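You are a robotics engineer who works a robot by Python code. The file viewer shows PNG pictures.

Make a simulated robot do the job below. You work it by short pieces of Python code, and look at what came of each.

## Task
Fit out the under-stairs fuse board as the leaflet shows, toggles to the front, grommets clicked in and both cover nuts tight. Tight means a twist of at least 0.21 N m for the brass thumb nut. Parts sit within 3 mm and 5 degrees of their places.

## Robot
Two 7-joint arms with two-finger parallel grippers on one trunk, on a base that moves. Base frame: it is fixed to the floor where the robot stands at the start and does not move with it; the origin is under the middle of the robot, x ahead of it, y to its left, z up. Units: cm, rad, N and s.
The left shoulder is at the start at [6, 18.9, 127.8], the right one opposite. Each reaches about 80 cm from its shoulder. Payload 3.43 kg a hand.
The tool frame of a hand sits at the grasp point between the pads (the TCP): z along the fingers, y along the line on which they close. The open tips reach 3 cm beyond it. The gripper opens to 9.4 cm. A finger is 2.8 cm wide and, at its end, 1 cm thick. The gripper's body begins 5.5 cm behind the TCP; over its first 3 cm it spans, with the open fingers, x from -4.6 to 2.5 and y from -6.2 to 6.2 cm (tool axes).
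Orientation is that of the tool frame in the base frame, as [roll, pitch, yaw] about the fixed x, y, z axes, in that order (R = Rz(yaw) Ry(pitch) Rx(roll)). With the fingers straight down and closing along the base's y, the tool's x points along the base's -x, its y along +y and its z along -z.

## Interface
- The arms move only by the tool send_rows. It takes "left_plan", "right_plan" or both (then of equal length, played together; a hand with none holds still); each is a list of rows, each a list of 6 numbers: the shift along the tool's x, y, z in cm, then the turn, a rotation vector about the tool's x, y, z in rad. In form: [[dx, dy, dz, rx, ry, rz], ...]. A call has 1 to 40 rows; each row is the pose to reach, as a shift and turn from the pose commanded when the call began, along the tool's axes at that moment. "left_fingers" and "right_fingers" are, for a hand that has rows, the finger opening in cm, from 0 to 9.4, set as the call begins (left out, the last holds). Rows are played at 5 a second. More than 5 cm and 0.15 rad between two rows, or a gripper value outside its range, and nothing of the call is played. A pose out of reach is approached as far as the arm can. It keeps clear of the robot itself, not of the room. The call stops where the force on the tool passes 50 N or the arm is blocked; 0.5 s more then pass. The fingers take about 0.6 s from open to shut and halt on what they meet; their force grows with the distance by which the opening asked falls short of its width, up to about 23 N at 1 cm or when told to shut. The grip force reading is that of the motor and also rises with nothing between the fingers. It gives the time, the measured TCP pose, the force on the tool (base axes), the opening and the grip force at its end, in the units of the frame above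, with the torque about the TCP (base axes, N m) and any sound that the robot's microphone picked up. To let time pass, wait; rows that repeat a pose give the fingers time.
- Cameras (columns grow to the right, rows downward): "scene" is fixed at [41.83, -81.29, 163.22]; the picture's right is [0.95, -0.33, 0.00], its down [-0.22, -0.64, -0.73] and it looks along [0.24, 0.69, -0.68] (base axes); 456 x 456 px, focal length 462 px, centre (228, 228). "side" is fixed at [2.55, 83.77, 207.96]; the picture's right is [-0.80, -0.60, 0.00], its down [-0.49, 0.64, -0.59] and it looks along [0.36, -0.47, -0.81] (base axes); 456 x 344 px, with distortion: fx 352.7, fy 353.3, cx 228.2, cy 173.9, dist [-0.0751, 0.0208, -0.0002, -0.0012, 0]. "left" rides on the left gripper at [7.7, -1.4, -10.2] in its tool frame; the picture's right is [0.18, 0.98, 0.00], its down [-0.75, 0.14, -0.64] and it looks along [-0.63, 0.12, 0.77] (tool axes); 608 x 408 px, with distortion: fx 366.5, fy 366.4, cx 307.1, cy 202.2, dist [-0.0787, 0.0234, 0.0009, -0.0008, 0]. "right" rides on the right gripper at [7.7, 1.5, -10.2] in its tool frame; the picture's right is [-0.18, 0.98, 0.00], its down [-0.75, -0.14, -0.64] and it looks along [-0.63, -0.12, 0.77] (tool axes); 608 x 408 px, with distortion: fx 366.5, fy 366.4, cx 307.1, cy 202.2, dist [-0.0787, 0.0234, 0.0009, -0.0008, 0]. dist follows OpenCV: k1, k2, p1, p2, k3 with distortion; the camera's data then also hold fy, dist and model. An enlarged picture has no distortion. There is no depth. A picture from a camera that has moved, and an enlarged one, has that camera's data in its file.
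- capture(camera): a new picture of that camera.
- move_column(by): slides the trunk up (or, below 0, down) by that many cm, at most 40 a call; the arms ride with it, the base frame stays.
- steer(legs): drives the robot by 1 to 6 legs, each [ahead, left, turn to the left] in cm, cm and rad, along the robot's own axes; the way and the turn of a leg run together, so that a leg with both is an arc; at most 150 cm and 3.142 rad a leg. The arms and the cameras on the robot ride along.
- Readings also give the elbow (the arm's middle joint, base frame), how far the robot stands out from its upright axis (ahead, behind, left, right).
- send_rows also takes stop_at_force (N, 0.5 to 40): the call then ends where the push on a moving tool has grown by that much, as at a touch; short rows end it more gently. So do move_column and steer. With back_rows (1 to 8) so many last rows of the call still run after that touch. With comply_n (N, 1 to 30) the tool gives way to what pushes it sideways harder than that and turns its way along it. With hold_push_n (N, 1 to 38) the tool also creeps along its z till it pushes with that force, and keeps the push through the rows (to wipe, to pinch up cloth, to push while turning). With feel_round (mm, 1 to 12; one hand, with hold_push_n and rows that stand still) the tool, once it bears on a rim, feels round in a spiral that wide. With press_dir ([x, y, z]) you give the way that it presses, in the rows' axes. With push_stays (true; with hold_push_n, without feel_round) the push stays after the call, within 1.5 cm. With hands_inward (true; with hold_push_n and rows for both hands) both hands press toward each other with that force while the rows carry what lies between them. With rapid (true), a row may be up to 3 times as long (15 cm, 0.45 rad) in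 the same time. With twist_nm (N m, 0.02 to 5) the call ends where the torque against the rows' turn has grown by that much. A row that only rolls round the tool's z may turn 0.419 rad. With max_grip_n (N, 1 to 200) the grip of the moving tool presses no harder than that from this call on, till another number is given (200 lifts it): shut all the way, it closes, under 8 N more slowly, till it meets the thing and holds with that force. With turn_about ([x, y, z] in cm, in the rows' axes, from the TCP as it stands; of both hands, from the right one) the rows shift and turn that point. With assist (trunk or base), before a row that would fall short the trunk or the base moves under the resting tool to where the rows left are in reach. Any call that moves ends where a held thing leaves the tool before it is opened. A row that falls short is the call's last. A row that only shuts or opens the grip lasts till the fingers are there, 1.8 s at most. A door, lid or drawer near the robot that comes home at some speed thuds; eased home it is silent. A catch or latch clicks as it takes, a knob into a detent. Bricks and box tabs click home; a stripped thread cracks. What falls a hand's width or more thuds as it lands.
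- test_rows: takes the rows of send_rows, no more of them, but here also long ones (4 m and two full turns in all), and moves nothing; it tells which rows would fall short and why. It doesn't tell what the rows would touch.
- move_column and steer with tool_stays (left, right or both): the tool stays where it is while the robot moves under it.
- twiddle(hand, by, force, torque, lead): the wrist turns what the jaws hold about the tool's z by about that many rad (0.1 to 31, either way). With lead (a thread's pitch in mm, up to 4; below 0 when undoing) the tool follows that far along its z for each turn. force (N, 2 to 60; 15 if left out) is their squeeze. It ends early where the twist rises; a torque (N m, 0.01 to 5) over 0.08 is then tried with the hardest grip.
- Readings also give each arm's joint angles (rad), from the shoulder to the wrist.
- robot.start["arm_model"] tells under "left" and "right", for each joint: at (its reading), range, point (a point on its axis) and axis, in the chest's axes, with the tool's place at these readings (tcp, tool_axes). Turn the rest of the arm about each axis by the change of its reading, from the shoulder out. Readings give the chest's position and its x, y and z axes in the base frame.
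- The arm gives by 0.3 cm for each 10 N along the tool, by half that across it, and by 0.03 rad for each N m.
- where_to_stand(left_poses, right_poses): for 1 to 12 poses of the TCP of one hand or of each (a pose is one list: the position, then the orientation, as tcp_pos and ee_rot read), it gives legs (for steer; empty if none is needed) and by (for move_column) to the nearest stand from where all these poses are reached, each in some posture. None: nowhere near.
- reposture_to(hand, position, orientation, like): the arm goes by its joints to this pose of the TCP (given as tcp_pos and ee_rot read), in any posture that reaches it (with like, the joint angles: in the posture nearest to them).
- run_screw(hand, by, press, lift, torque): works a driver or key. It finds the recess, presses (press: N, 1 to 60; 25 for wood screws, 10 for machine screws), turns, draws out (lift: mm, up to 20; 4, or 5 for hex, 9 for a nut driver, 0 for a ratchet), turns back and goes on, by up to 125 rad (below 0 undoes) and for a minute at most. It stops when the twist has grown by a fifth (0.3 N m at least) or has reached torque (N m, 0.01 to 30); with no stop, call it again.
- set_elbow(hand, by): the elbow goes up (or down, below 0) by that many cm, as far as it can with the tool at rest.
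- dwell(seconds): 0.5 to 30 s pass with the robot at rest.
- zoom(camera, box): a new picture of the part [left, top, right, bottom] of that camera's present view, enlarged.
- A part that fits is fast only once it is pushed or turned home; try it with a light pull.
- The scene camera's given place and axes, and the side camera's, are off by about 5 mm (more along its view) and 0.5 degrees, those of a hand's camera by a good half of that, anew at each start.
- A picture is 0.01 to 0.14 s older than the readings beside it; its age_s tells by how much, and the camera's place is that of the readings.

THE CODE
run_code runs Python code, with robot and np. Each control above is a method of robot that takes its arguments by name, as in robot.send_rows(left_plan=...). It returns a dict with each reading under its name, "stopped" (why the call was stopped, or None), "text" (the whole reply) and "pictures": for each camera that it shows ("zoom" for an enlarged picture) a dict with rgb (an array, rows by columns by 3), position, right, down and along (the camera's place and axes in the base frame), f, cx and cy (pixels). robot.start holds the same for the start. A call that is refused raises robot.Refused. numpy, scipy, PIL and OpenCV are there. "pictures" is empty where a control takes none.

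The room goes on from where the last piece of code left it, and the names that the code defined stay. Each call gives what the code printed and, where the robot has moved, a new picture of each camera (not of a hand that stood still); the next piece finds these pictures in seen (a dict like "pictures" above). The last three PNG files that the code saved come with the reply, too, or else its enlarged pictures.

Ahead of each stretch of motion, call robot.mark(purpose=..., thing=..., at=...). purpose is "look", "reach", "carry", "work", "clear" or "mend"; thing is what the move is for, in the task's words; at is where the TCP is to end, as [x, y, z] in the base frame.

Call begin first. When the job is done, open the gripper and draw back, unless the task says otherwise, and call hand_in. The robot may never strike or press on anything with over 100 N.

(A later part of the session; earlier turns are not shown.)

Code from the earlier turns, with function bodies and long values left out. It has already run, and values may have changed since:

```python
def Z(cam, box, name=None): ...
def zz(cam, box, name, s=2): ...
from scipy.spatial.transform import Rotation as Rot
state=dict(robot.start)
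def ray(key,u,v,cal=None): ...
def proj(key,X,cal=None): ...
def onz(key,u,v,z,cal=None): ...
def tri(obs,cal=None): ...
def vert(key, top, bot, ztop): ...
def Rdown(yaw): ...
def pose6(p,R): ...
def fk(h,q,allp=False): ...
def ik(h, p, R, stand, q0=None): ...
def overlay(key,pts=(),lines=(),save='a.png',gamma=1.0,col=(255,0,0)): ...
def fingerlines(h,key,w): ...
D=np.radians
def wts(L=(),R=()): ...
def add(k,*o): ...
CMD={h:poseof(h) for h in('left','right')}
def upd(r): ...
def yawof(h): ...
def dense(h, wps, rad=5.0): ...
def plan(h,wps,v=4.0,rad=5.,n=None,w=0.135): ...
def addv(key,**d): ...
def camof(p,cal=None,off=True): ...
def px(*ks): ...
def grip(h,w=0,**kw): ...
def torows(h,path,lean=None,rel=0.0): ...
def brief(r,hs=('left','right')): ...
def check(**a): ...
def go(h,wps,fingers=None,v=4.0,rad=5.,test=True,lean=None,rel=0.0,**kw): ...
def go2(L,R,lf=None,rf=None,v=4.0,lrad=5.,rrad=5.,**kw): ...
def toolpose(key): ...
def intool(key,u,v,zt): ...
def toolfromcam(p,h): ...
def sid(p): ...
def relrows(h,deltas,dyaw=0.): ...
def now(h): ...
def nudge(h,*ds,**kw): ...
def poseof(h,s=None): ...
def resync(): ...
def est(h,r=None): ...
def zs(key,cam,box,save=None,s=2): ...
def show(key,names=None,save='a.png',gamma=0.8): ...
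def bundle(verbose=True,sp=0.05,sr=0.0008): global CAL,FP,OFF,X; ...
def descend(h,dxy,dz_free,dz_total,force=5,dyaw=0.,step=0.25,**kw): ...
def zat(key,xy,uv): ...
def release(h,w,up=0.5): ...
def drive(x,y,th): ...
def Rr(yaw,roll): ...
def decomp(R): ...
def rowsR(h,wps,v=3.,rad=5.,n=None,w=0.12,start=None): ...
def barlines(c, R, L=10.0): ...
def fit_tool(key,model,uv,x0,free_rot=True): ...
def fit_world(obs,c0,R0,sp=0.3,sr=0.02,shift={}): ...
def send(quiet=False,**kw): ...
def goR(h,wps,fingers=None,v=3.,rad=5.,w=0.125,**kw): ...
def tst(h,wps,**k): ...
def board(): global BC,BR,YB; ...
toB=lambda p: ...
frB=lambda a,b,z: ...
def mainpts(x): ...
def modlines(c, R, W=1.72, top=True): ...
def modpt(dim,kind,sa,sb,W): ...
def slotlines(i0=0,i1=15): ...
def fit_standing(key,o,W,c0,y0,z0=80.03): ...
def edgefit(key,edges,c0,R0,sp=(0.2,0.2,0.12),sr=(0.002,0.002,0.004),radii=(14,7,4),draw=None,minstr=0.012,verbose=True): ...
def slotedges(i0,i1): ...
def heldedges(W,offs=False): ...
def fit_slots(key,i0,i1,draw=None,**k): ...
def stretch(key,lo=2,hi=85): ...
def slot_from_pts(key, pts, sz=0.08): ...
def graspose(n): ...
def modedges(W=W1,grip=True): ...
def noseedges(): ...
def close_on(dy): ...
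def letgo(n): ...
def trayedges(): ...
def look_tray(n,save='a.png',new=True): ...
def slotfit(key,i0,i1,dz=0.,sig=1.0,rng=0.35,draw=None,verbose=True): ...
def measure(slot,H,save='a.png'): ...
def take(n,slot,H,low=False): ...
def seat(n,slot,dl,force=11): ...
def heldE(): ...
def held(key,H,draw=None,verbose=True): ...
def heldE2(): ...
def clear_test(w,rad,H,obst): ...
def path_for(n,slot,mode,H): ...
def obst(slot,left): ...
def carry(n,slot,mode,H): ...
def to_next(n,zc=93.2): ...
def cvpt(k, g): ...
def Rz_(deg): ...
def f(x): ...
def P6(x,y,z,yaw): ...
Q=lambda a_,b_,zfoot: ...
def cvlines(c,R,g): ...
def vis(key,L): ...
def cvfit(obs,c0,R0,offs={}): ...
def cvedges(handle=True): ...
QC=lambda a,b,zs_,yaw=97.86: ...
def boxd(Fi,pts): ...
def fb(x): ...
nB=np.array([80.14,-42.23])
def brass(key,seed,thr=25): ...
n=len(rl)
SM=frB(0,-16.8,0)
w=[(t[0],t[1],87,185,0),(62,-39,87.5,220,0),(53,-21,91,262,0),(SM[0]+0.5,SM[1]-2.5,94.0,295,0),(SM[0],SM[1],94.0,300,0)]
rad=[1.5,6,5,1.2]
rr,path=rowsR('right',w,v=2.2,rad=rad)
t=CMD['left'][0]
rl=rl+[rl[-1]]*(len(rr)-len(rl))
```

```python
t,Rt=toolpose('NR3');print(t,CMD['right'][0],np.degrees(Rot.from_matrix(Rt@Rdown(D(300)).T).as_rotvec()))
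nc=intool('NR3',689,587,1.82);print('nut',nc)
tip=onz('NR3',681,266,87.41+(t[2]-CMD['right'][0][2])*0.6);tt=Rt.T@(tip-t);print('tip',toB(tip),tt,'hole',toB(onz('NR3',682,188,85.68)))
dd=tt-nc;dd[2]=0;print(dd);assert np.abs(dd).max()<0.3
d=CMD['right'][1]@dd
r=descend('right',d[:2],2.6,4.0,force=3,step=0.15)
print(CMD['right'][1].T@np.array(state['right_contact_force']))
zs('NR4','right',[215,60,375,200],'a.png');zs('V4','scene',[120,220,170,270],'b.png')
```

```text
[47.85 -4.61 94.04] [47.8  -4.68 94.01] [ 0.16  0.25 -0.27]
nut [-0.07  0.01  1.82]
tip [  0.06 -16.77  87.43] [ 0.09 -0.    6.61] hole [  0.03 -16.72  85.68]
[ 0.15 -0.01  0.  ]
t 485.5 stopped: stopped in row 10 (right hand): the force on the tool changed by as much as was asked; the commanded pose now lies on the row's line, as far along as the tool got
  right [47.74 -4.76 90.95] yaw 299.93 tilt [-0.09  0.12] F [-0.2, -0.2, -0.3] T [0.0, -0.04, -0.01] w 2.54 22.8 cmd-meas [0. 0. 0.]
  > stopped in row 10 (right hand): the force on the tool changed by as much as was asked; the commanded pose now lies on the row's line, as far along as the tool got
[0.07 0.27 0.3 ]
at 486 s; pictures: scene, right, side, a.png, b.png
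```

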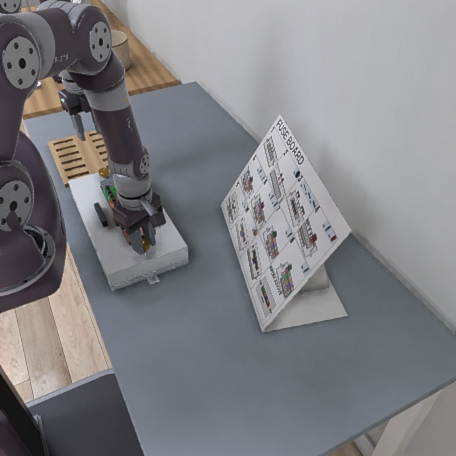

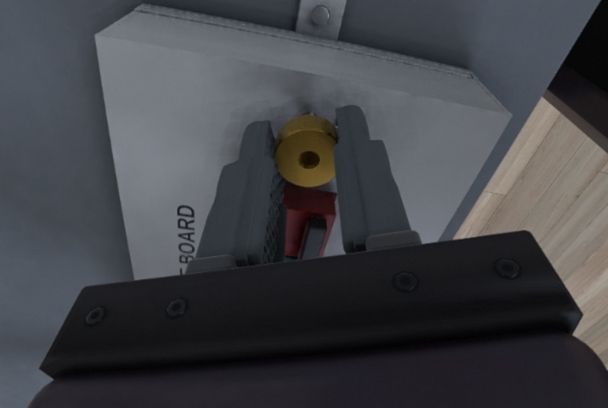

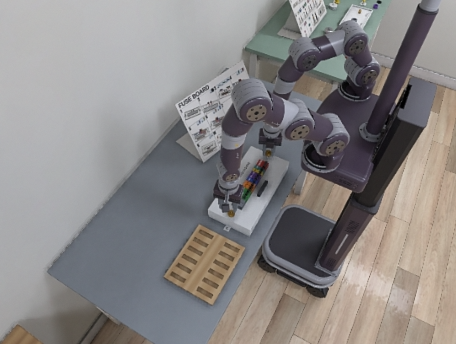

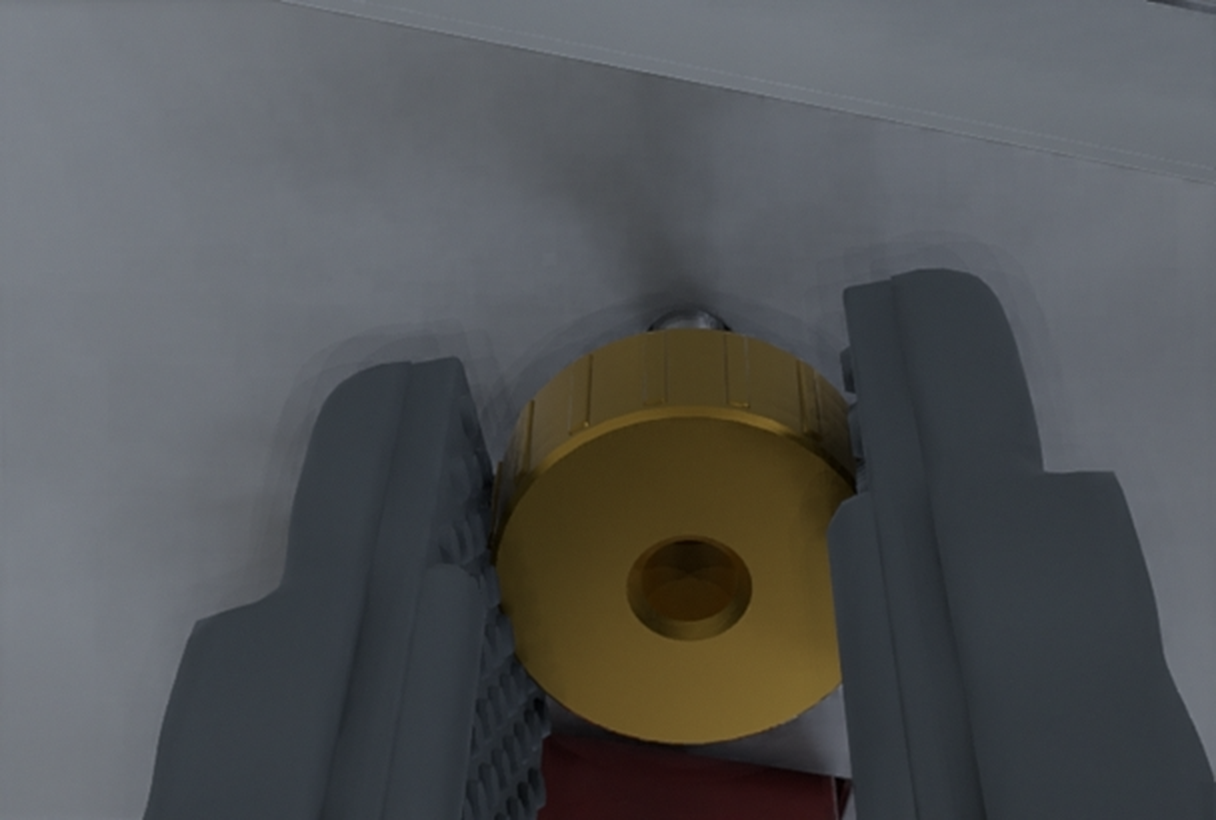

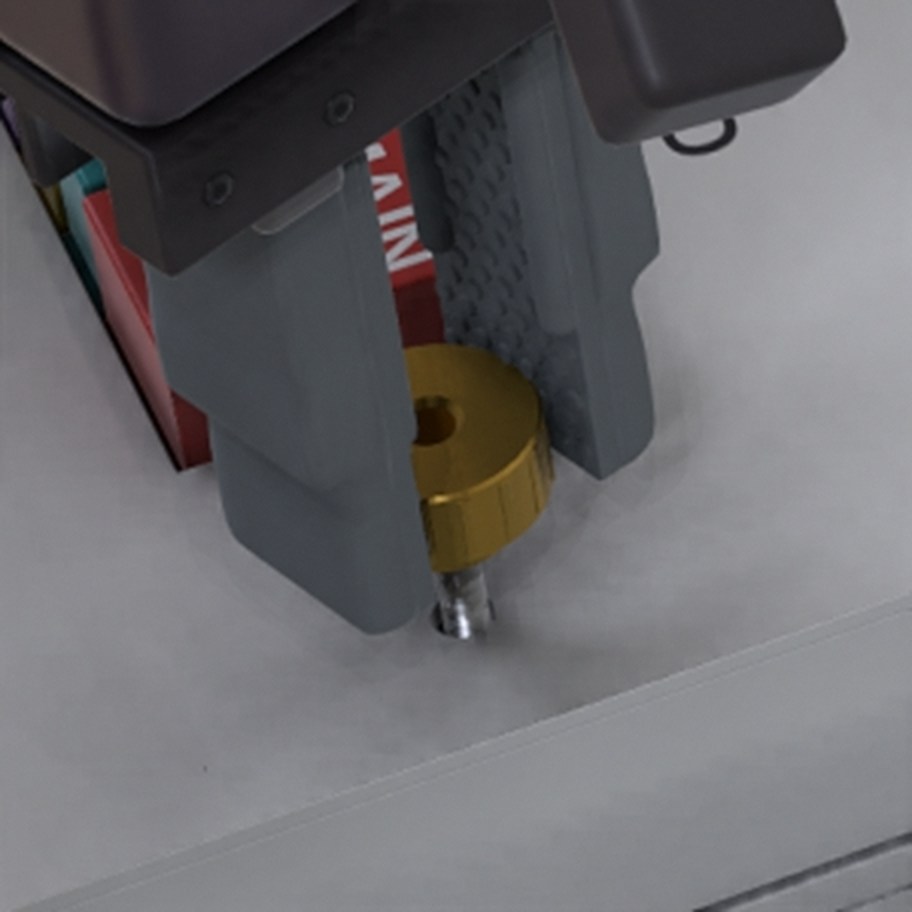

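```python
robot.mark(purpose='work',thing='second brass thumb nut',at=[float(SM[0]),float(SM[1]),89.3])
ang=np.r_[0,0,0.08,np.arange(0.28,3.7,0.26),3.78,3.82,3.82]
rows=[[0,0,0,0,0,float(a)] for a in ang];check(right_plan=rows)
r=send(right_plan=rows,hold_push_n=4,twist_nm=0.15);print([l for l in r['text'].split('\n') if 'heard' in l or 'sound' in l],state['right_joint angles'])
zs('NR4','right',[215,60,375,200],'a.png');zs('V4','scene',[120,220,170,270],'b.png')
```

```text
t 489.6 stopped: None
  right [47.81 -4.61 89.88] yaw 81.02 tilt [-0.28 -0.01] F [-1.4, 2.5, 4.2] T [0.06, 0.03, 0.03] w 2.54 22.8 cmd-meas [0. 0. 0.]
[] [-0.756, 0.649, 0.942, 1.401, 0.023, 0.148, 2.601]
at 490 s; pictures: scene, right, side, a.png, b.png
```

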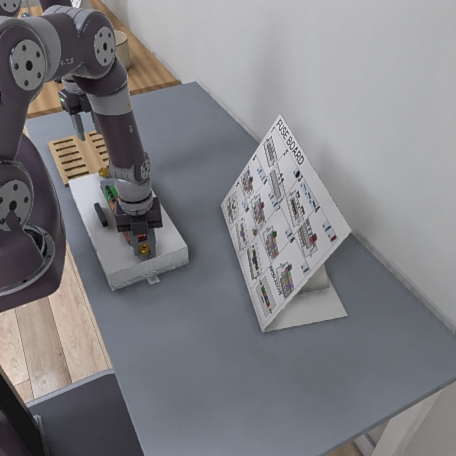

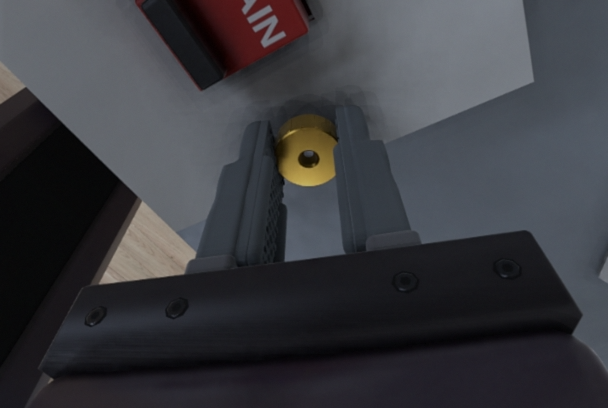

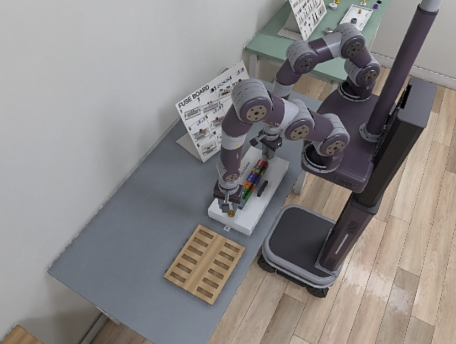

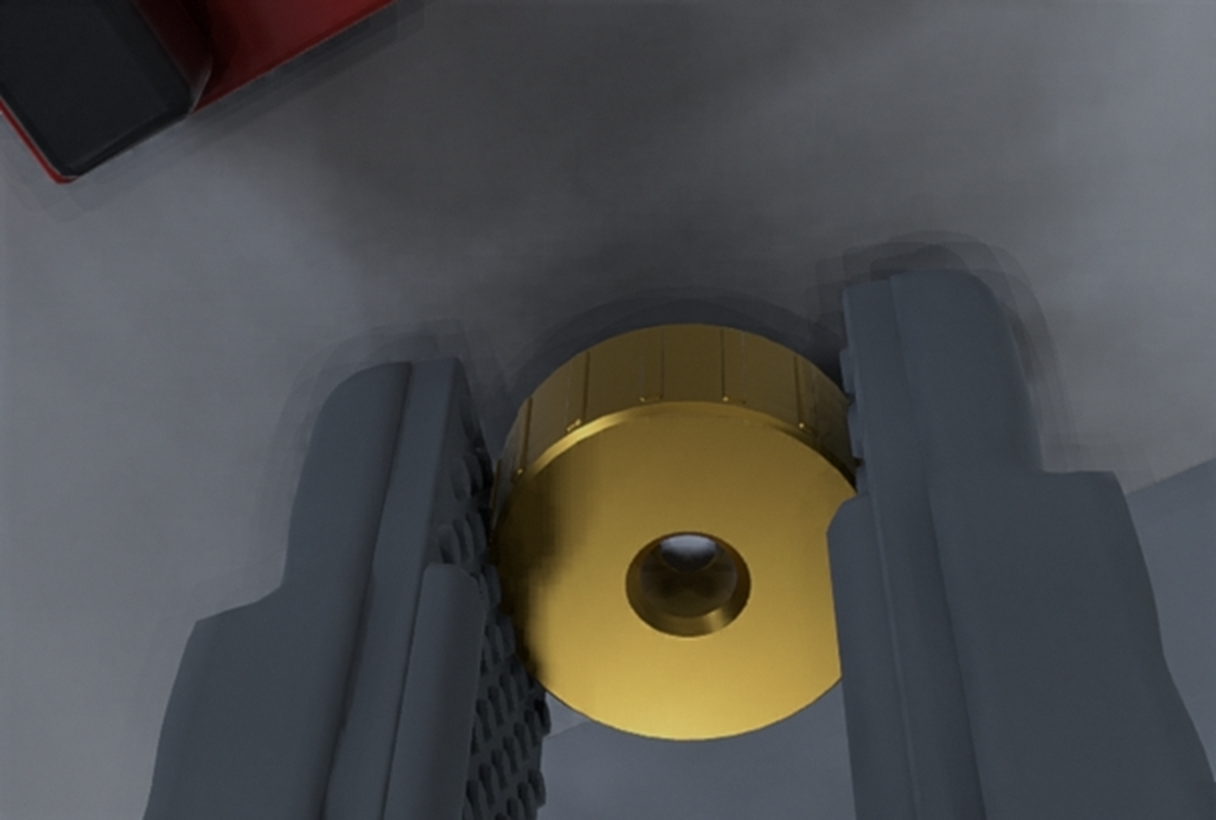

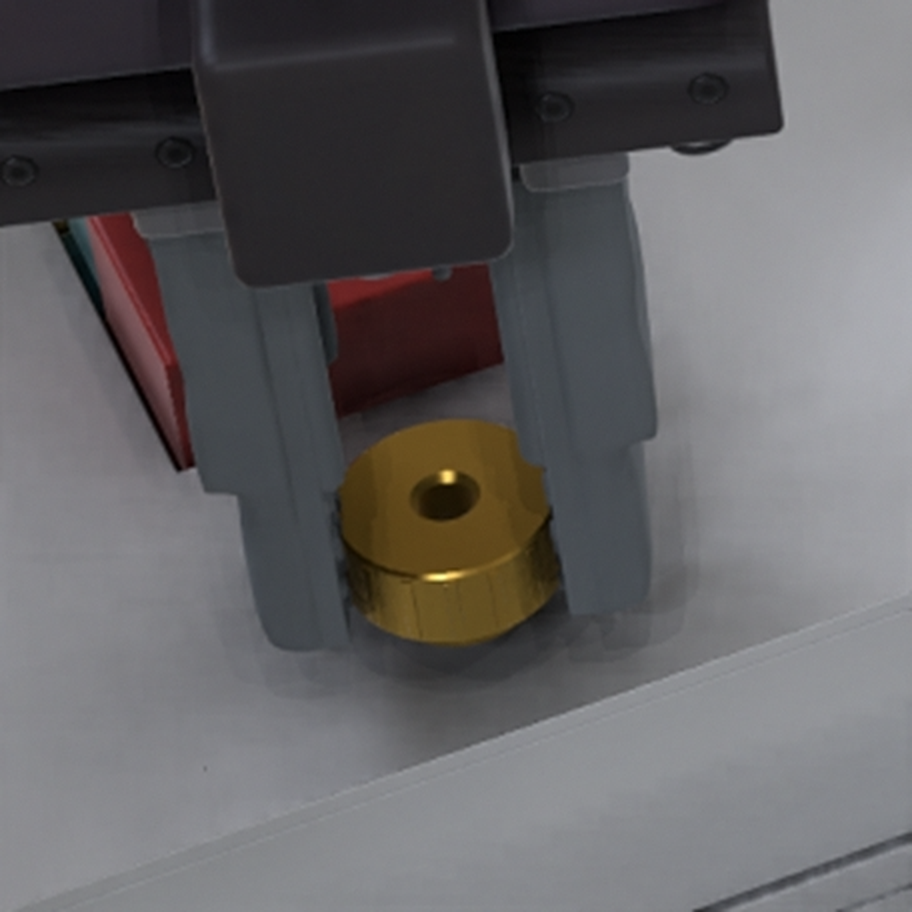

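```python
r=upd(robot.twiddle(hand='right',by=31,force=15,torque=0.3,lead=1.0));print(r['stopped']);print([l for l in r['text'].split('\n') if l.startswith(('right_tcp','right_ee','right_width','right_joint','fingers','strokes','heard','stopped','time'))])
resync();zs('NR4','right',[215,60,375,200],'a.png');zs('V4','scene',[120,220,170,270],'b.png')
```

```text
None
['time: 552.5', 'right_tcp_pos: [47.71, -4.66, 89.55]', 'right_ee_rot: [-3.135, -0.002, 1.389]', 'right_width: 3.95', 'right_joint angles: [-0.754, 0.946, 0.403, 1.789, 1.084, 0.007, 1.562]', 'fingers rolled: 18.85', 'strokes: 7']
at 552 s; pictures: scene, right, side, a.png, b.png
```

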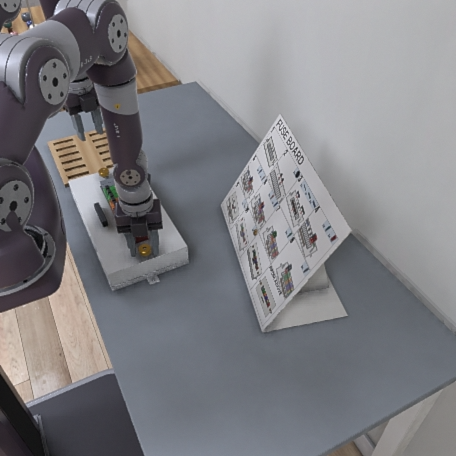

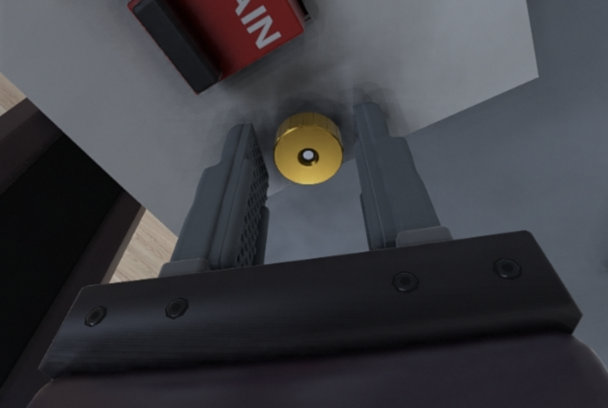

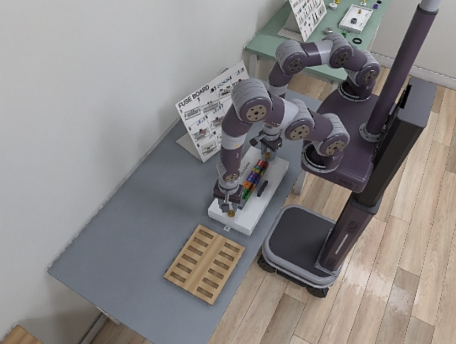

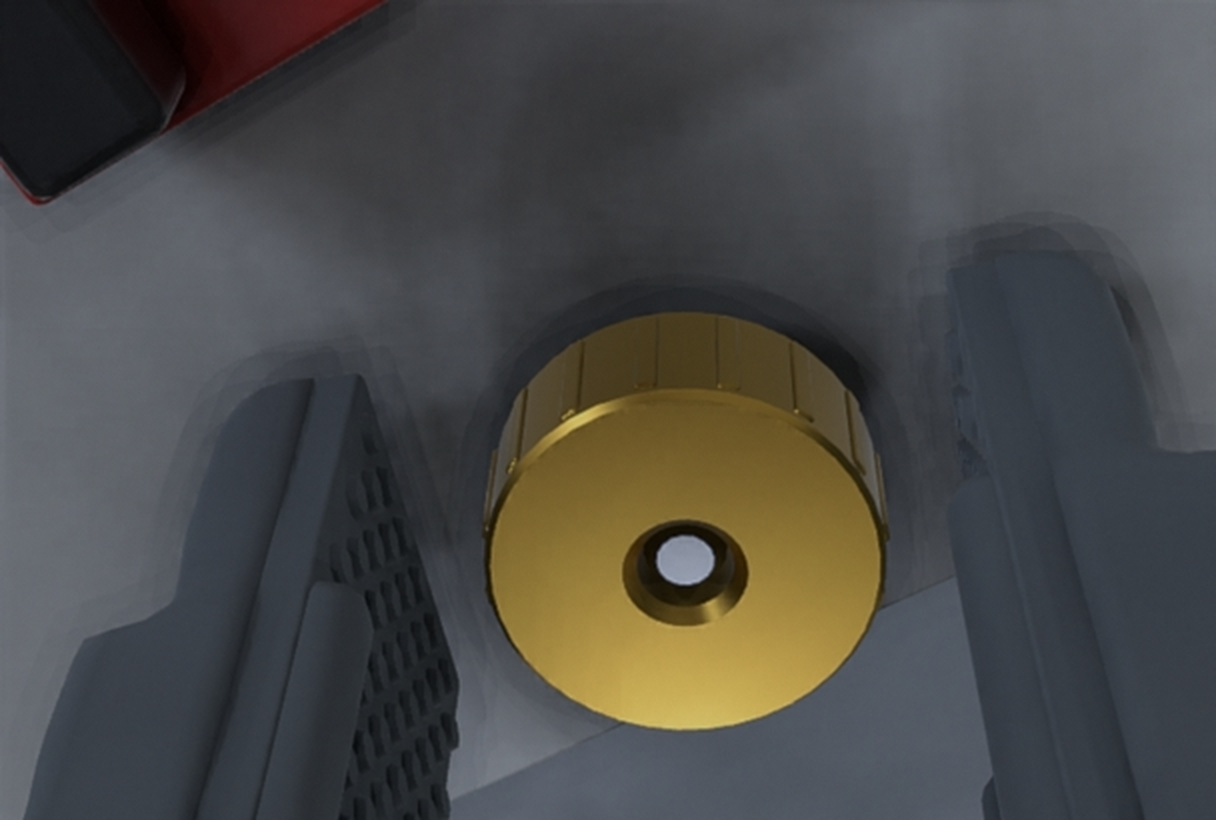

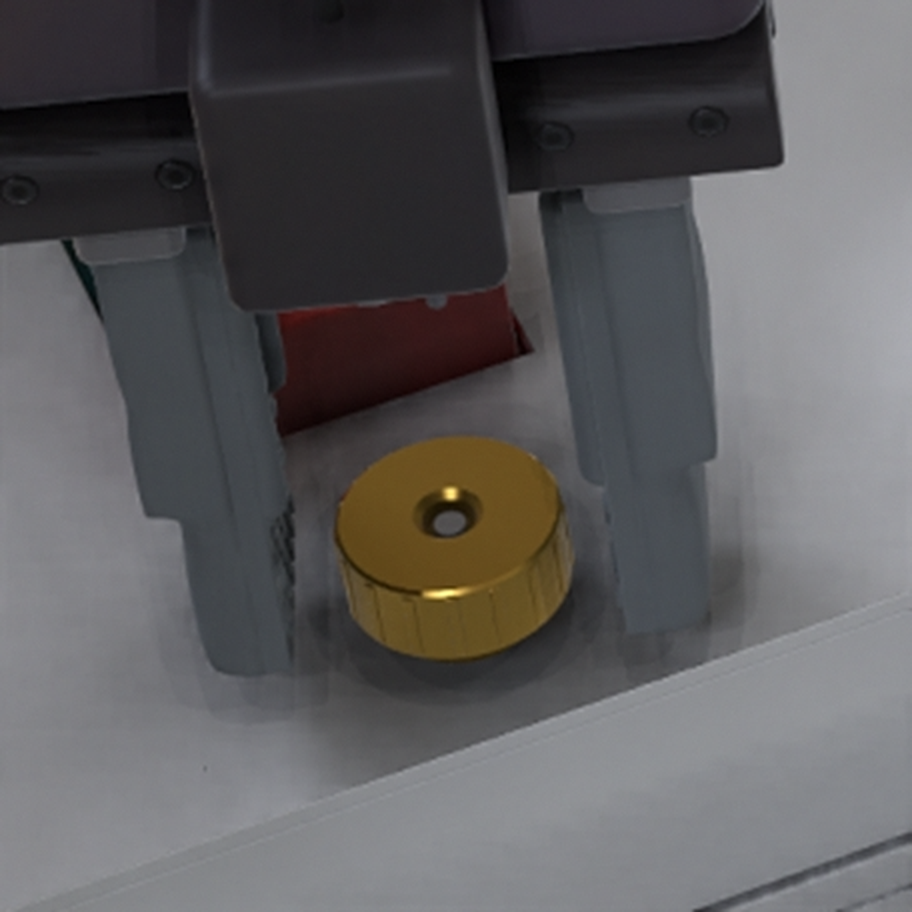

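```python
r=upd(robot.twiddle(hand='right',by=20,force=15,torque=0.3,lead=1.0));print(r['stopped']);print([l for l in r['text'].split('\n') if l.startswith(('right_tcp','right_ee','right_width','right_joint','fingers','strokes','heard','stopped','time'))])
resync();zs('NR4','right',[215,60,375,200],'a.png');zs('V4','scene',[120,220,170,270],'b.png')
```

```text
None
['time: 613.6', 'right_tcp_pos: [47.87, -4.67, 89.82]', 'right_ee_rot: [3.14, 0.003, -1.391]', 'right_width: 3.97', 'right_joint angles: [-0.756, 0.983, 0.318, 1.848, 2.655, 0.009, 2.773]', 'fingers rolled: 18.5', 'strokes: 7']
at 614 s; pictures: scene, right, side, a.png, b.png
```

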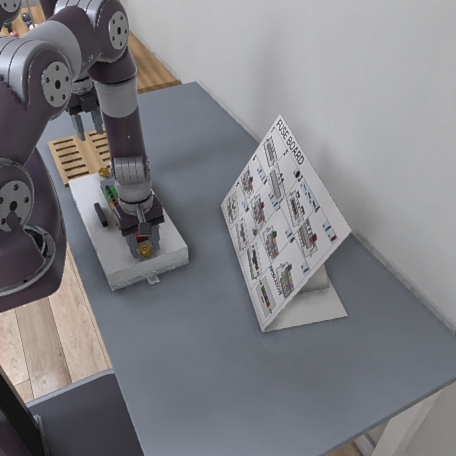

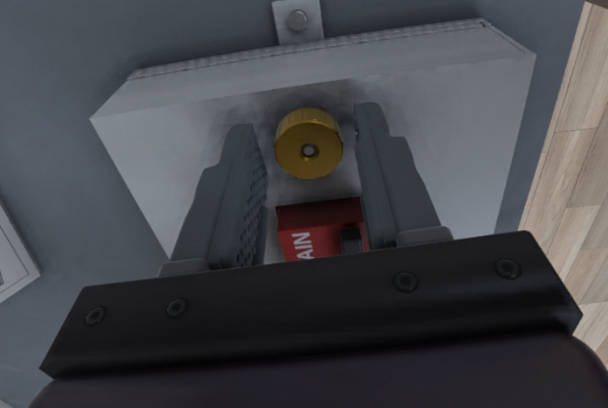

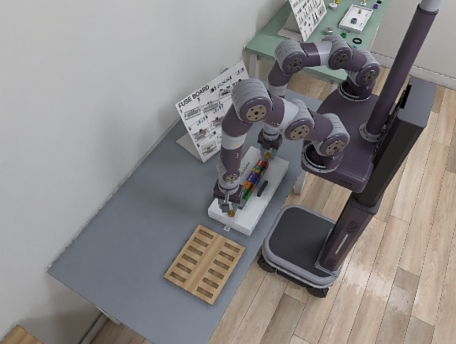

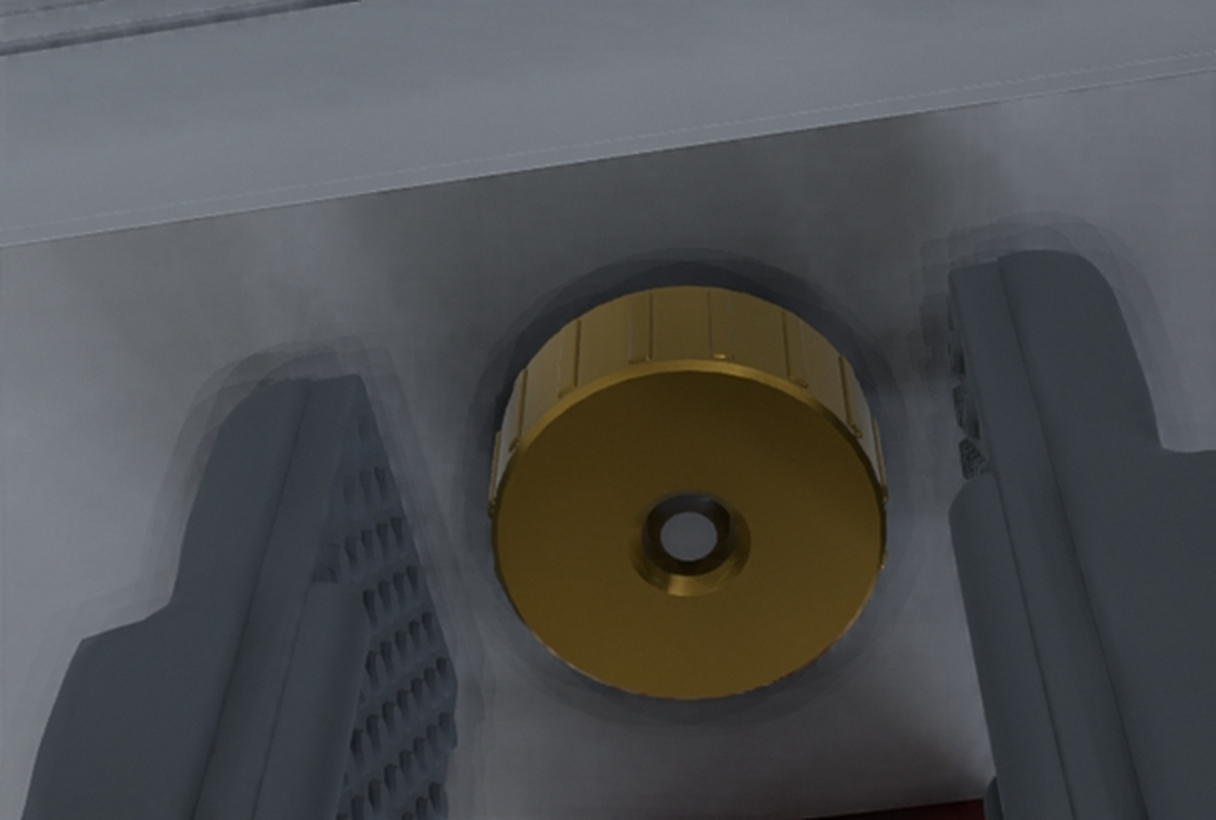

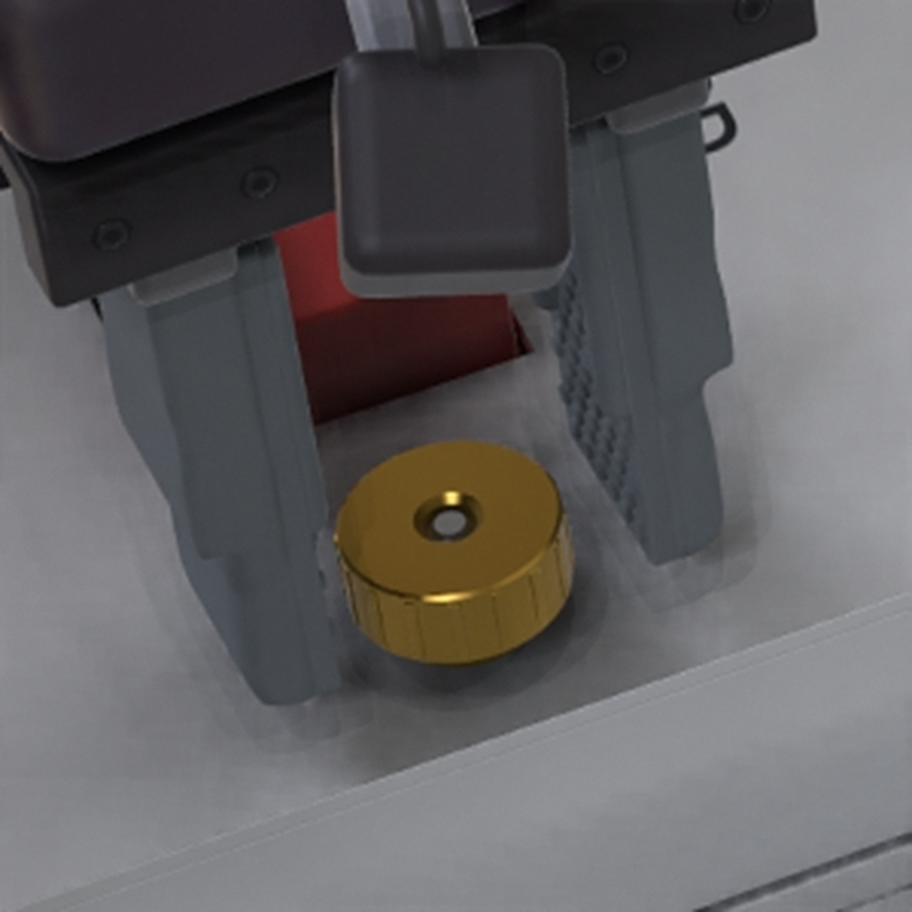

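```python
t,Rt=toolpose('NR4');print(t,CMD['right'][0],state['right_tcp_pos'],np.degrees(Rot.from_matrix(Rt@Rdown(D(yawof('right'))).T).as_rotvec()))
for zt in(2.2,2.3,2.4):
    p=intool('NR4',690,544,zt);print(zt,p,'world',t+Rt@p,'dia',np.linalg.norm(intool('NR4',492,540,zt)-intool('NR4',886,538,zt)),[ (dz_,np.round(intool('NR4',689,536,zt+dz_)[:2]-p[:2],2)) for dz_ in(0.05,0.1)])
print(r['text'][-500:])
rows=[[0,0,0.6*min(1,(i+1)/5),0,0,-float(a)] for i,a in enumerate([0.1,0.35,0.7,1.05,1.4,1.7,1.9,2.0])]
print(robot.test_rows(right_plan=rows)['text'][:300])
```

```text
[47.84 -4.76 89.64] [47.86 -4.71 89.73] [47.87, -4.67, 89.82] [0.15 0.26 0.02]
2.2 [0.04 0.04 2.2 ] world [47.8  -4.8  87.44] dia 2.774236319478684 [(0.05, array([ 0.04, -0.  ])), (0.1, array([ 0.  , -0.01]))]
2.3 [-0.02  0.03  2.3 ] world [47.8  -4.74 87.34] dia 2.7960907191725672 [(0.05, array([ 0.04, -0.  ])), (0.1, array([ 0.01, -0.01]))]
2.4 [-0.09  0.02  2.4 ] world [47.8  -4.67 87.24] dia 2.8179451188664517 [(0.05, array([ 0.04, -0.  ])), (0.1, array([ 0.01, -0.01]))]
force: [0.12, -0.26, 0.18]
right_wrist_torque: [0.01, -0.02, 0.0]
right_width: 3.97
right_finger_force: 0.1
right_joint angles: [-0.756, 0.983, 0.318, 1.848, 2.655, 0.009, 2.773]
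right_elbow: [45.76, -7.46, 137.57]
trunk travel left (down, up): [-85.0, 14.0]
robot x, y, heading: [18.82, -12.6, 0.141]
stands out: [36.4, 25.7, 50.7, 27.9]
chest position: [18.91, -12.43, 127.7]
chest axes: [[0.9902, 0.1395, -0.0014], [-0.1395, 0.9902, -0.0017], [0.0011, 0.0019, 1.0]]
fingers rolled: 18.5
strokes: 7
every row is in reach
at 614 s; pictures: scene, side
```

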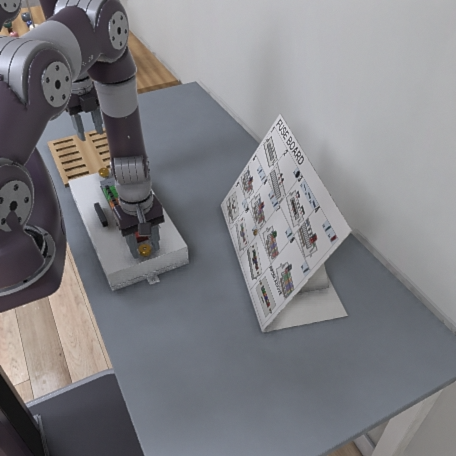

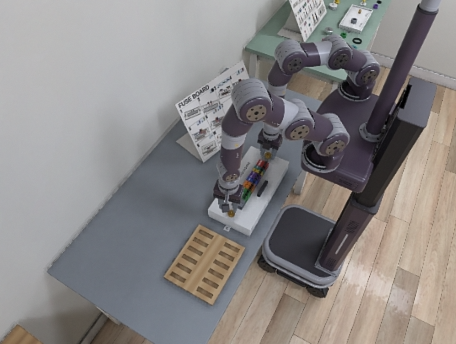

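```python
robot.mark(purpose='work',thing='second brass thumb nut',at=[float(SM[0]),float(SM[1]),89.2])
rows=[[0,0.03*min(1,(i+1)/4),0.58*min(1,(i+1)/4),0,0,-float(a)] for i,a in enumerate([0.1,0.35,0.7,1.05,1.35,1.55,1.6])]
r=send(right_plan=rows)
r=send(right_plan=[[0,0,0,0,0,0]]*2,right_fingers=0,max_grip_n=200)
zs('NR5','right',[215,60,375,200],'b.png');y0=yawof('right')
rows=[[0,0,0,0,0,0.035*(i+1)] for i in range(30)]
r=send(right_plan=rows,twist_nm=0.3);print('turned',y0-yawof('right'),[l for l in r['text'].split('\n') if l.startswith(('heard','right_wrist','right_contact'))])
zs('NR6','right',[215,60,375,200],'a.png')
```

```text
t 615.5 stopped: None
  right [47.71 -4.79 89.22] yaw 12.28 tilt [-0.37  0.33] F [0.8, 0.1, -0.3] T [0.0, 0.01, -0.06] w 3.97 0.0 cmd-meas [ 0.11  0.07 -0.07]
t 616.4 stopped: None
  right [47.82 -4.72 89.28] yaw 12.27 tilt [-0.28  0.29] F [-0.4, 1.0, -0.4] T [-0.16, 0.01, -0.01] w 2.55 23.1 cmd-meas [ 0.    0.   -0.13]
  > left_mean force: [0.15, -0.04, -0.07]
  > right_mean force: [-0.31, 0.14, -0.33]
t 617.3 stopped: stopped in row 3 (right hand): the torque grew by the amount asked; the commanded pose is now the measured one
  right [47.82 -4.73 89.21] yaw 11.09 tilt [-0.3   0.13] F [0.2, 1.1, -0.3] T [-0.02, 0.01, -0.19] w 2.55 22.5 cmd-meas [0. 0. 0.]
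  > stopped in row 3 (right hand): the torque grew by the amount asked; the commanded pose is now the measured one
turned 1.1772049503316815 ['right_contact_force: [0.2, 1.1, -0.3]', 'right_wrist_torque: [-0.02, 0.01, -0.19]']
at 617 s; pictures: scene, right, side, b.png, a.png
```

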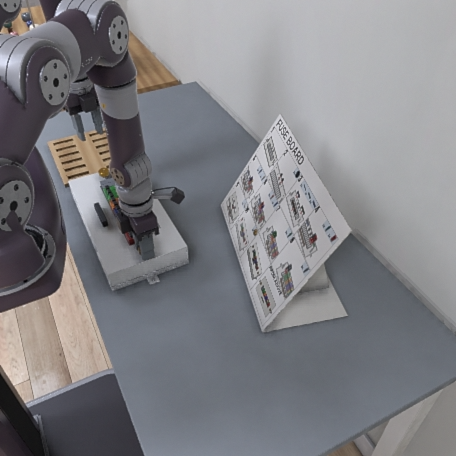

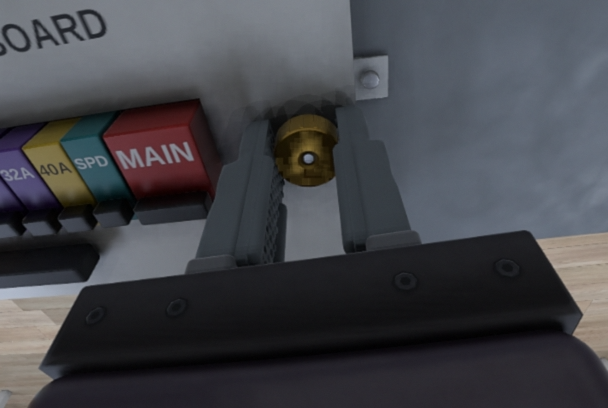

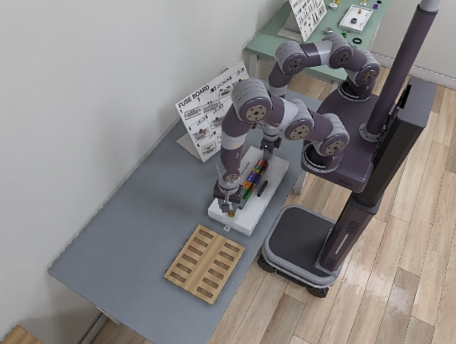

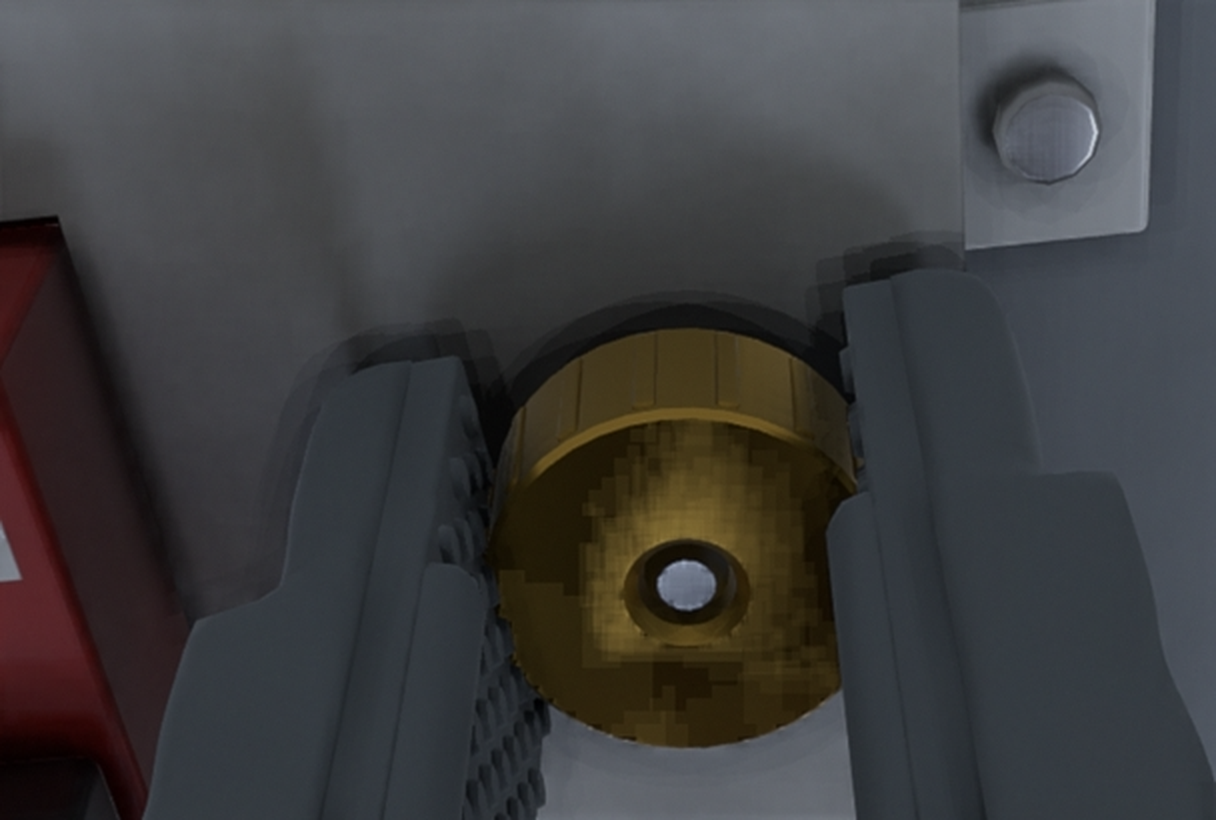

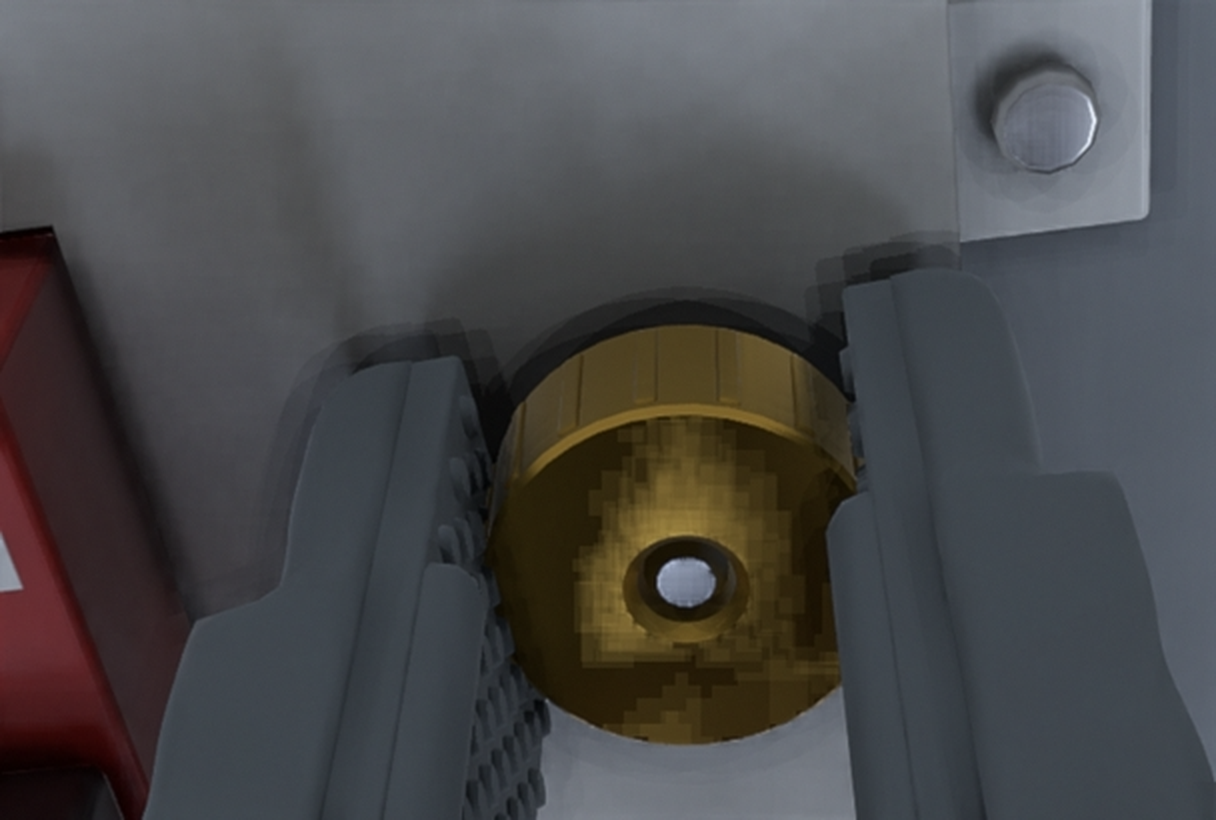

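```python
def creep(h,goal=0.30,step=0.012,nmax=14):
    log=[];tot=0
    for i in range(nmax):
        r=send(quiet=True,**{h+'_plan':[[0,0,0,0,0,step]]*2});tot+=step
        tz=state[h+'_wrist_torque'][2];log.append((round(tot,3),round(yawof(h),2),tz,state[h+'_width']))
        if any('heard' in l for l in r['text'].split('\n')): print([l for l in r['text'].split('\n') if 'heard' in l]);break
        if tz>=goal: break
        step=0.02 if tz<goal-0.14 else 0.01
    print(log);return tz
tz=creep('right',step=0.02)
zs('NR7','right',[215,60,375,200],'a.png')
```

```text
[(0.02, np.float64(10.93), 0.15, 2.55), (0.04, np.float64(9.49), 0.26, 2.55), (0.05, np.float64(9.13), 0.35, 2.55)]
at 619 s; pictures: scene, side, a.png
```

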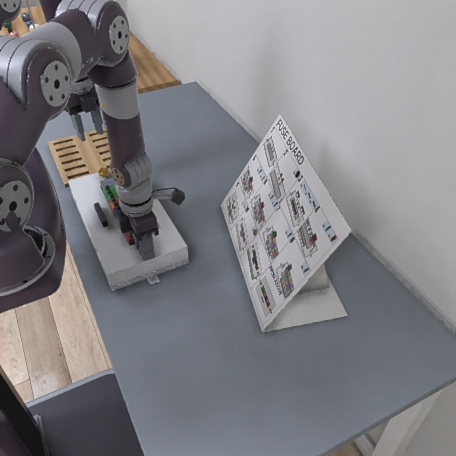

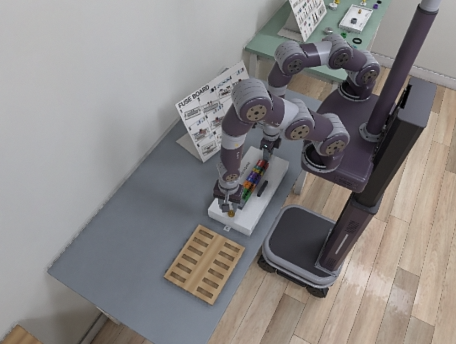

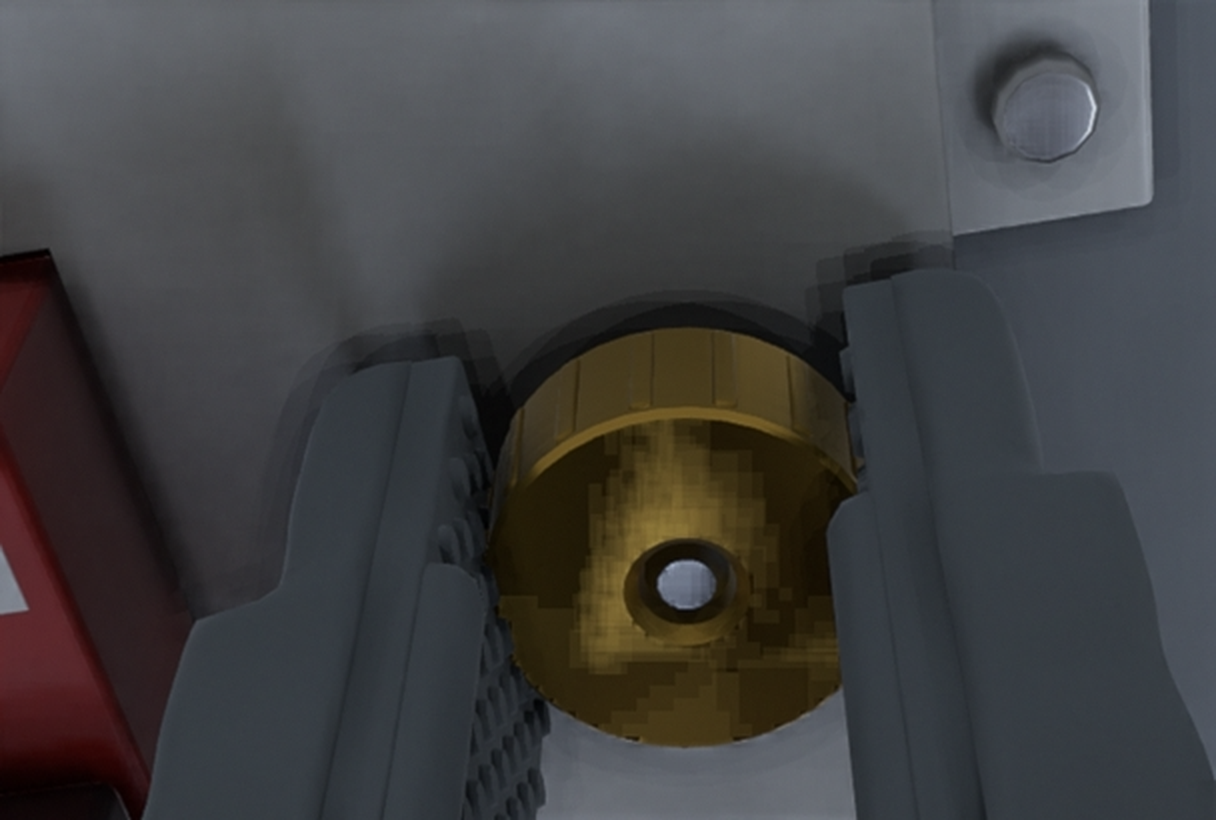

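```python
t=CMD['right'][0]
robot.mark(purpose='clear',thing='second brass thumb nut',at=[float(t[0]),float(t[1]-4),101.0])
r=send(right_plan=[[0,0,0,0,0,0]]*2,right_fingers=4.2)
t=CMD['right'][0];y=yawof('right')
rr,_=rowsR('right',[(t[0],t[1],94,y,0),(t[0]-1,t[1]-4,101,y+80,0)],v=2.0,rad=[2])
SP2=np.array([43.14,28.54])
rl,_=rowsR('left',[(SP2[0],SP2[1],94,100,0),(SP2[0],SP2[1],89.2,100,0)],v=2.0,rad=[2],n=len(rr))
check(left_plan=rl,right_plan=rr)
robot.mark(purpose='reach',thing='first brass thumb nut',at=[43.14,28.54,89.2])
r=send(left_plan=rl,right_plan=rr,left_fingers=4.2)
zs('NL5','left',[240,60,400,200],'a.png');print(state['left_joint angles'],state["left joints allow a turn about the tool's z of"])
zs('V4','scene',[120,220,170,270],'b.png')
```

```text
t 619.9 stopped: None
  right [47.91 -4.74 89.29] yaw 8.52 tilt [-0.43  0.13] F [-1.1, 0.1, -0.3] T [0.01, -0.02, 0.01] w 4.24 0.1 cmd-meas [-0.08  0.01 -0.08]
  > left_mean force: [0.16, -0.18, 0.16]
  > right_mean force: [0.12, -1.21, -0.5]
t 623.7 stopped: None
  left [43.13 28.64 89.14] yaw 99.87 tilt [ 0.27 -0.08] F [-0.5, 0.3, -0.5] T [0.03, 0.02, -0.01] w 4.24 0.0 cmd-meas [ 0.   -0.06  0.04]
  right [ 46.81  -8.88 100.94] yaw 88.70 tilt [-0.02  0.7 ] F [-0.7, 0.9, -0.1] T [0.02, -0.03, 0.01] w 4.24 0.1 cmd-meas [0.01 0.1  0.04]
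[0.661, 1.23, -0.119, 2.187, -0.021, -0.162, -2.178] [0.698, -5.236]
at 624 s; pictures: scene, right, left, side, a.png, b.png
```

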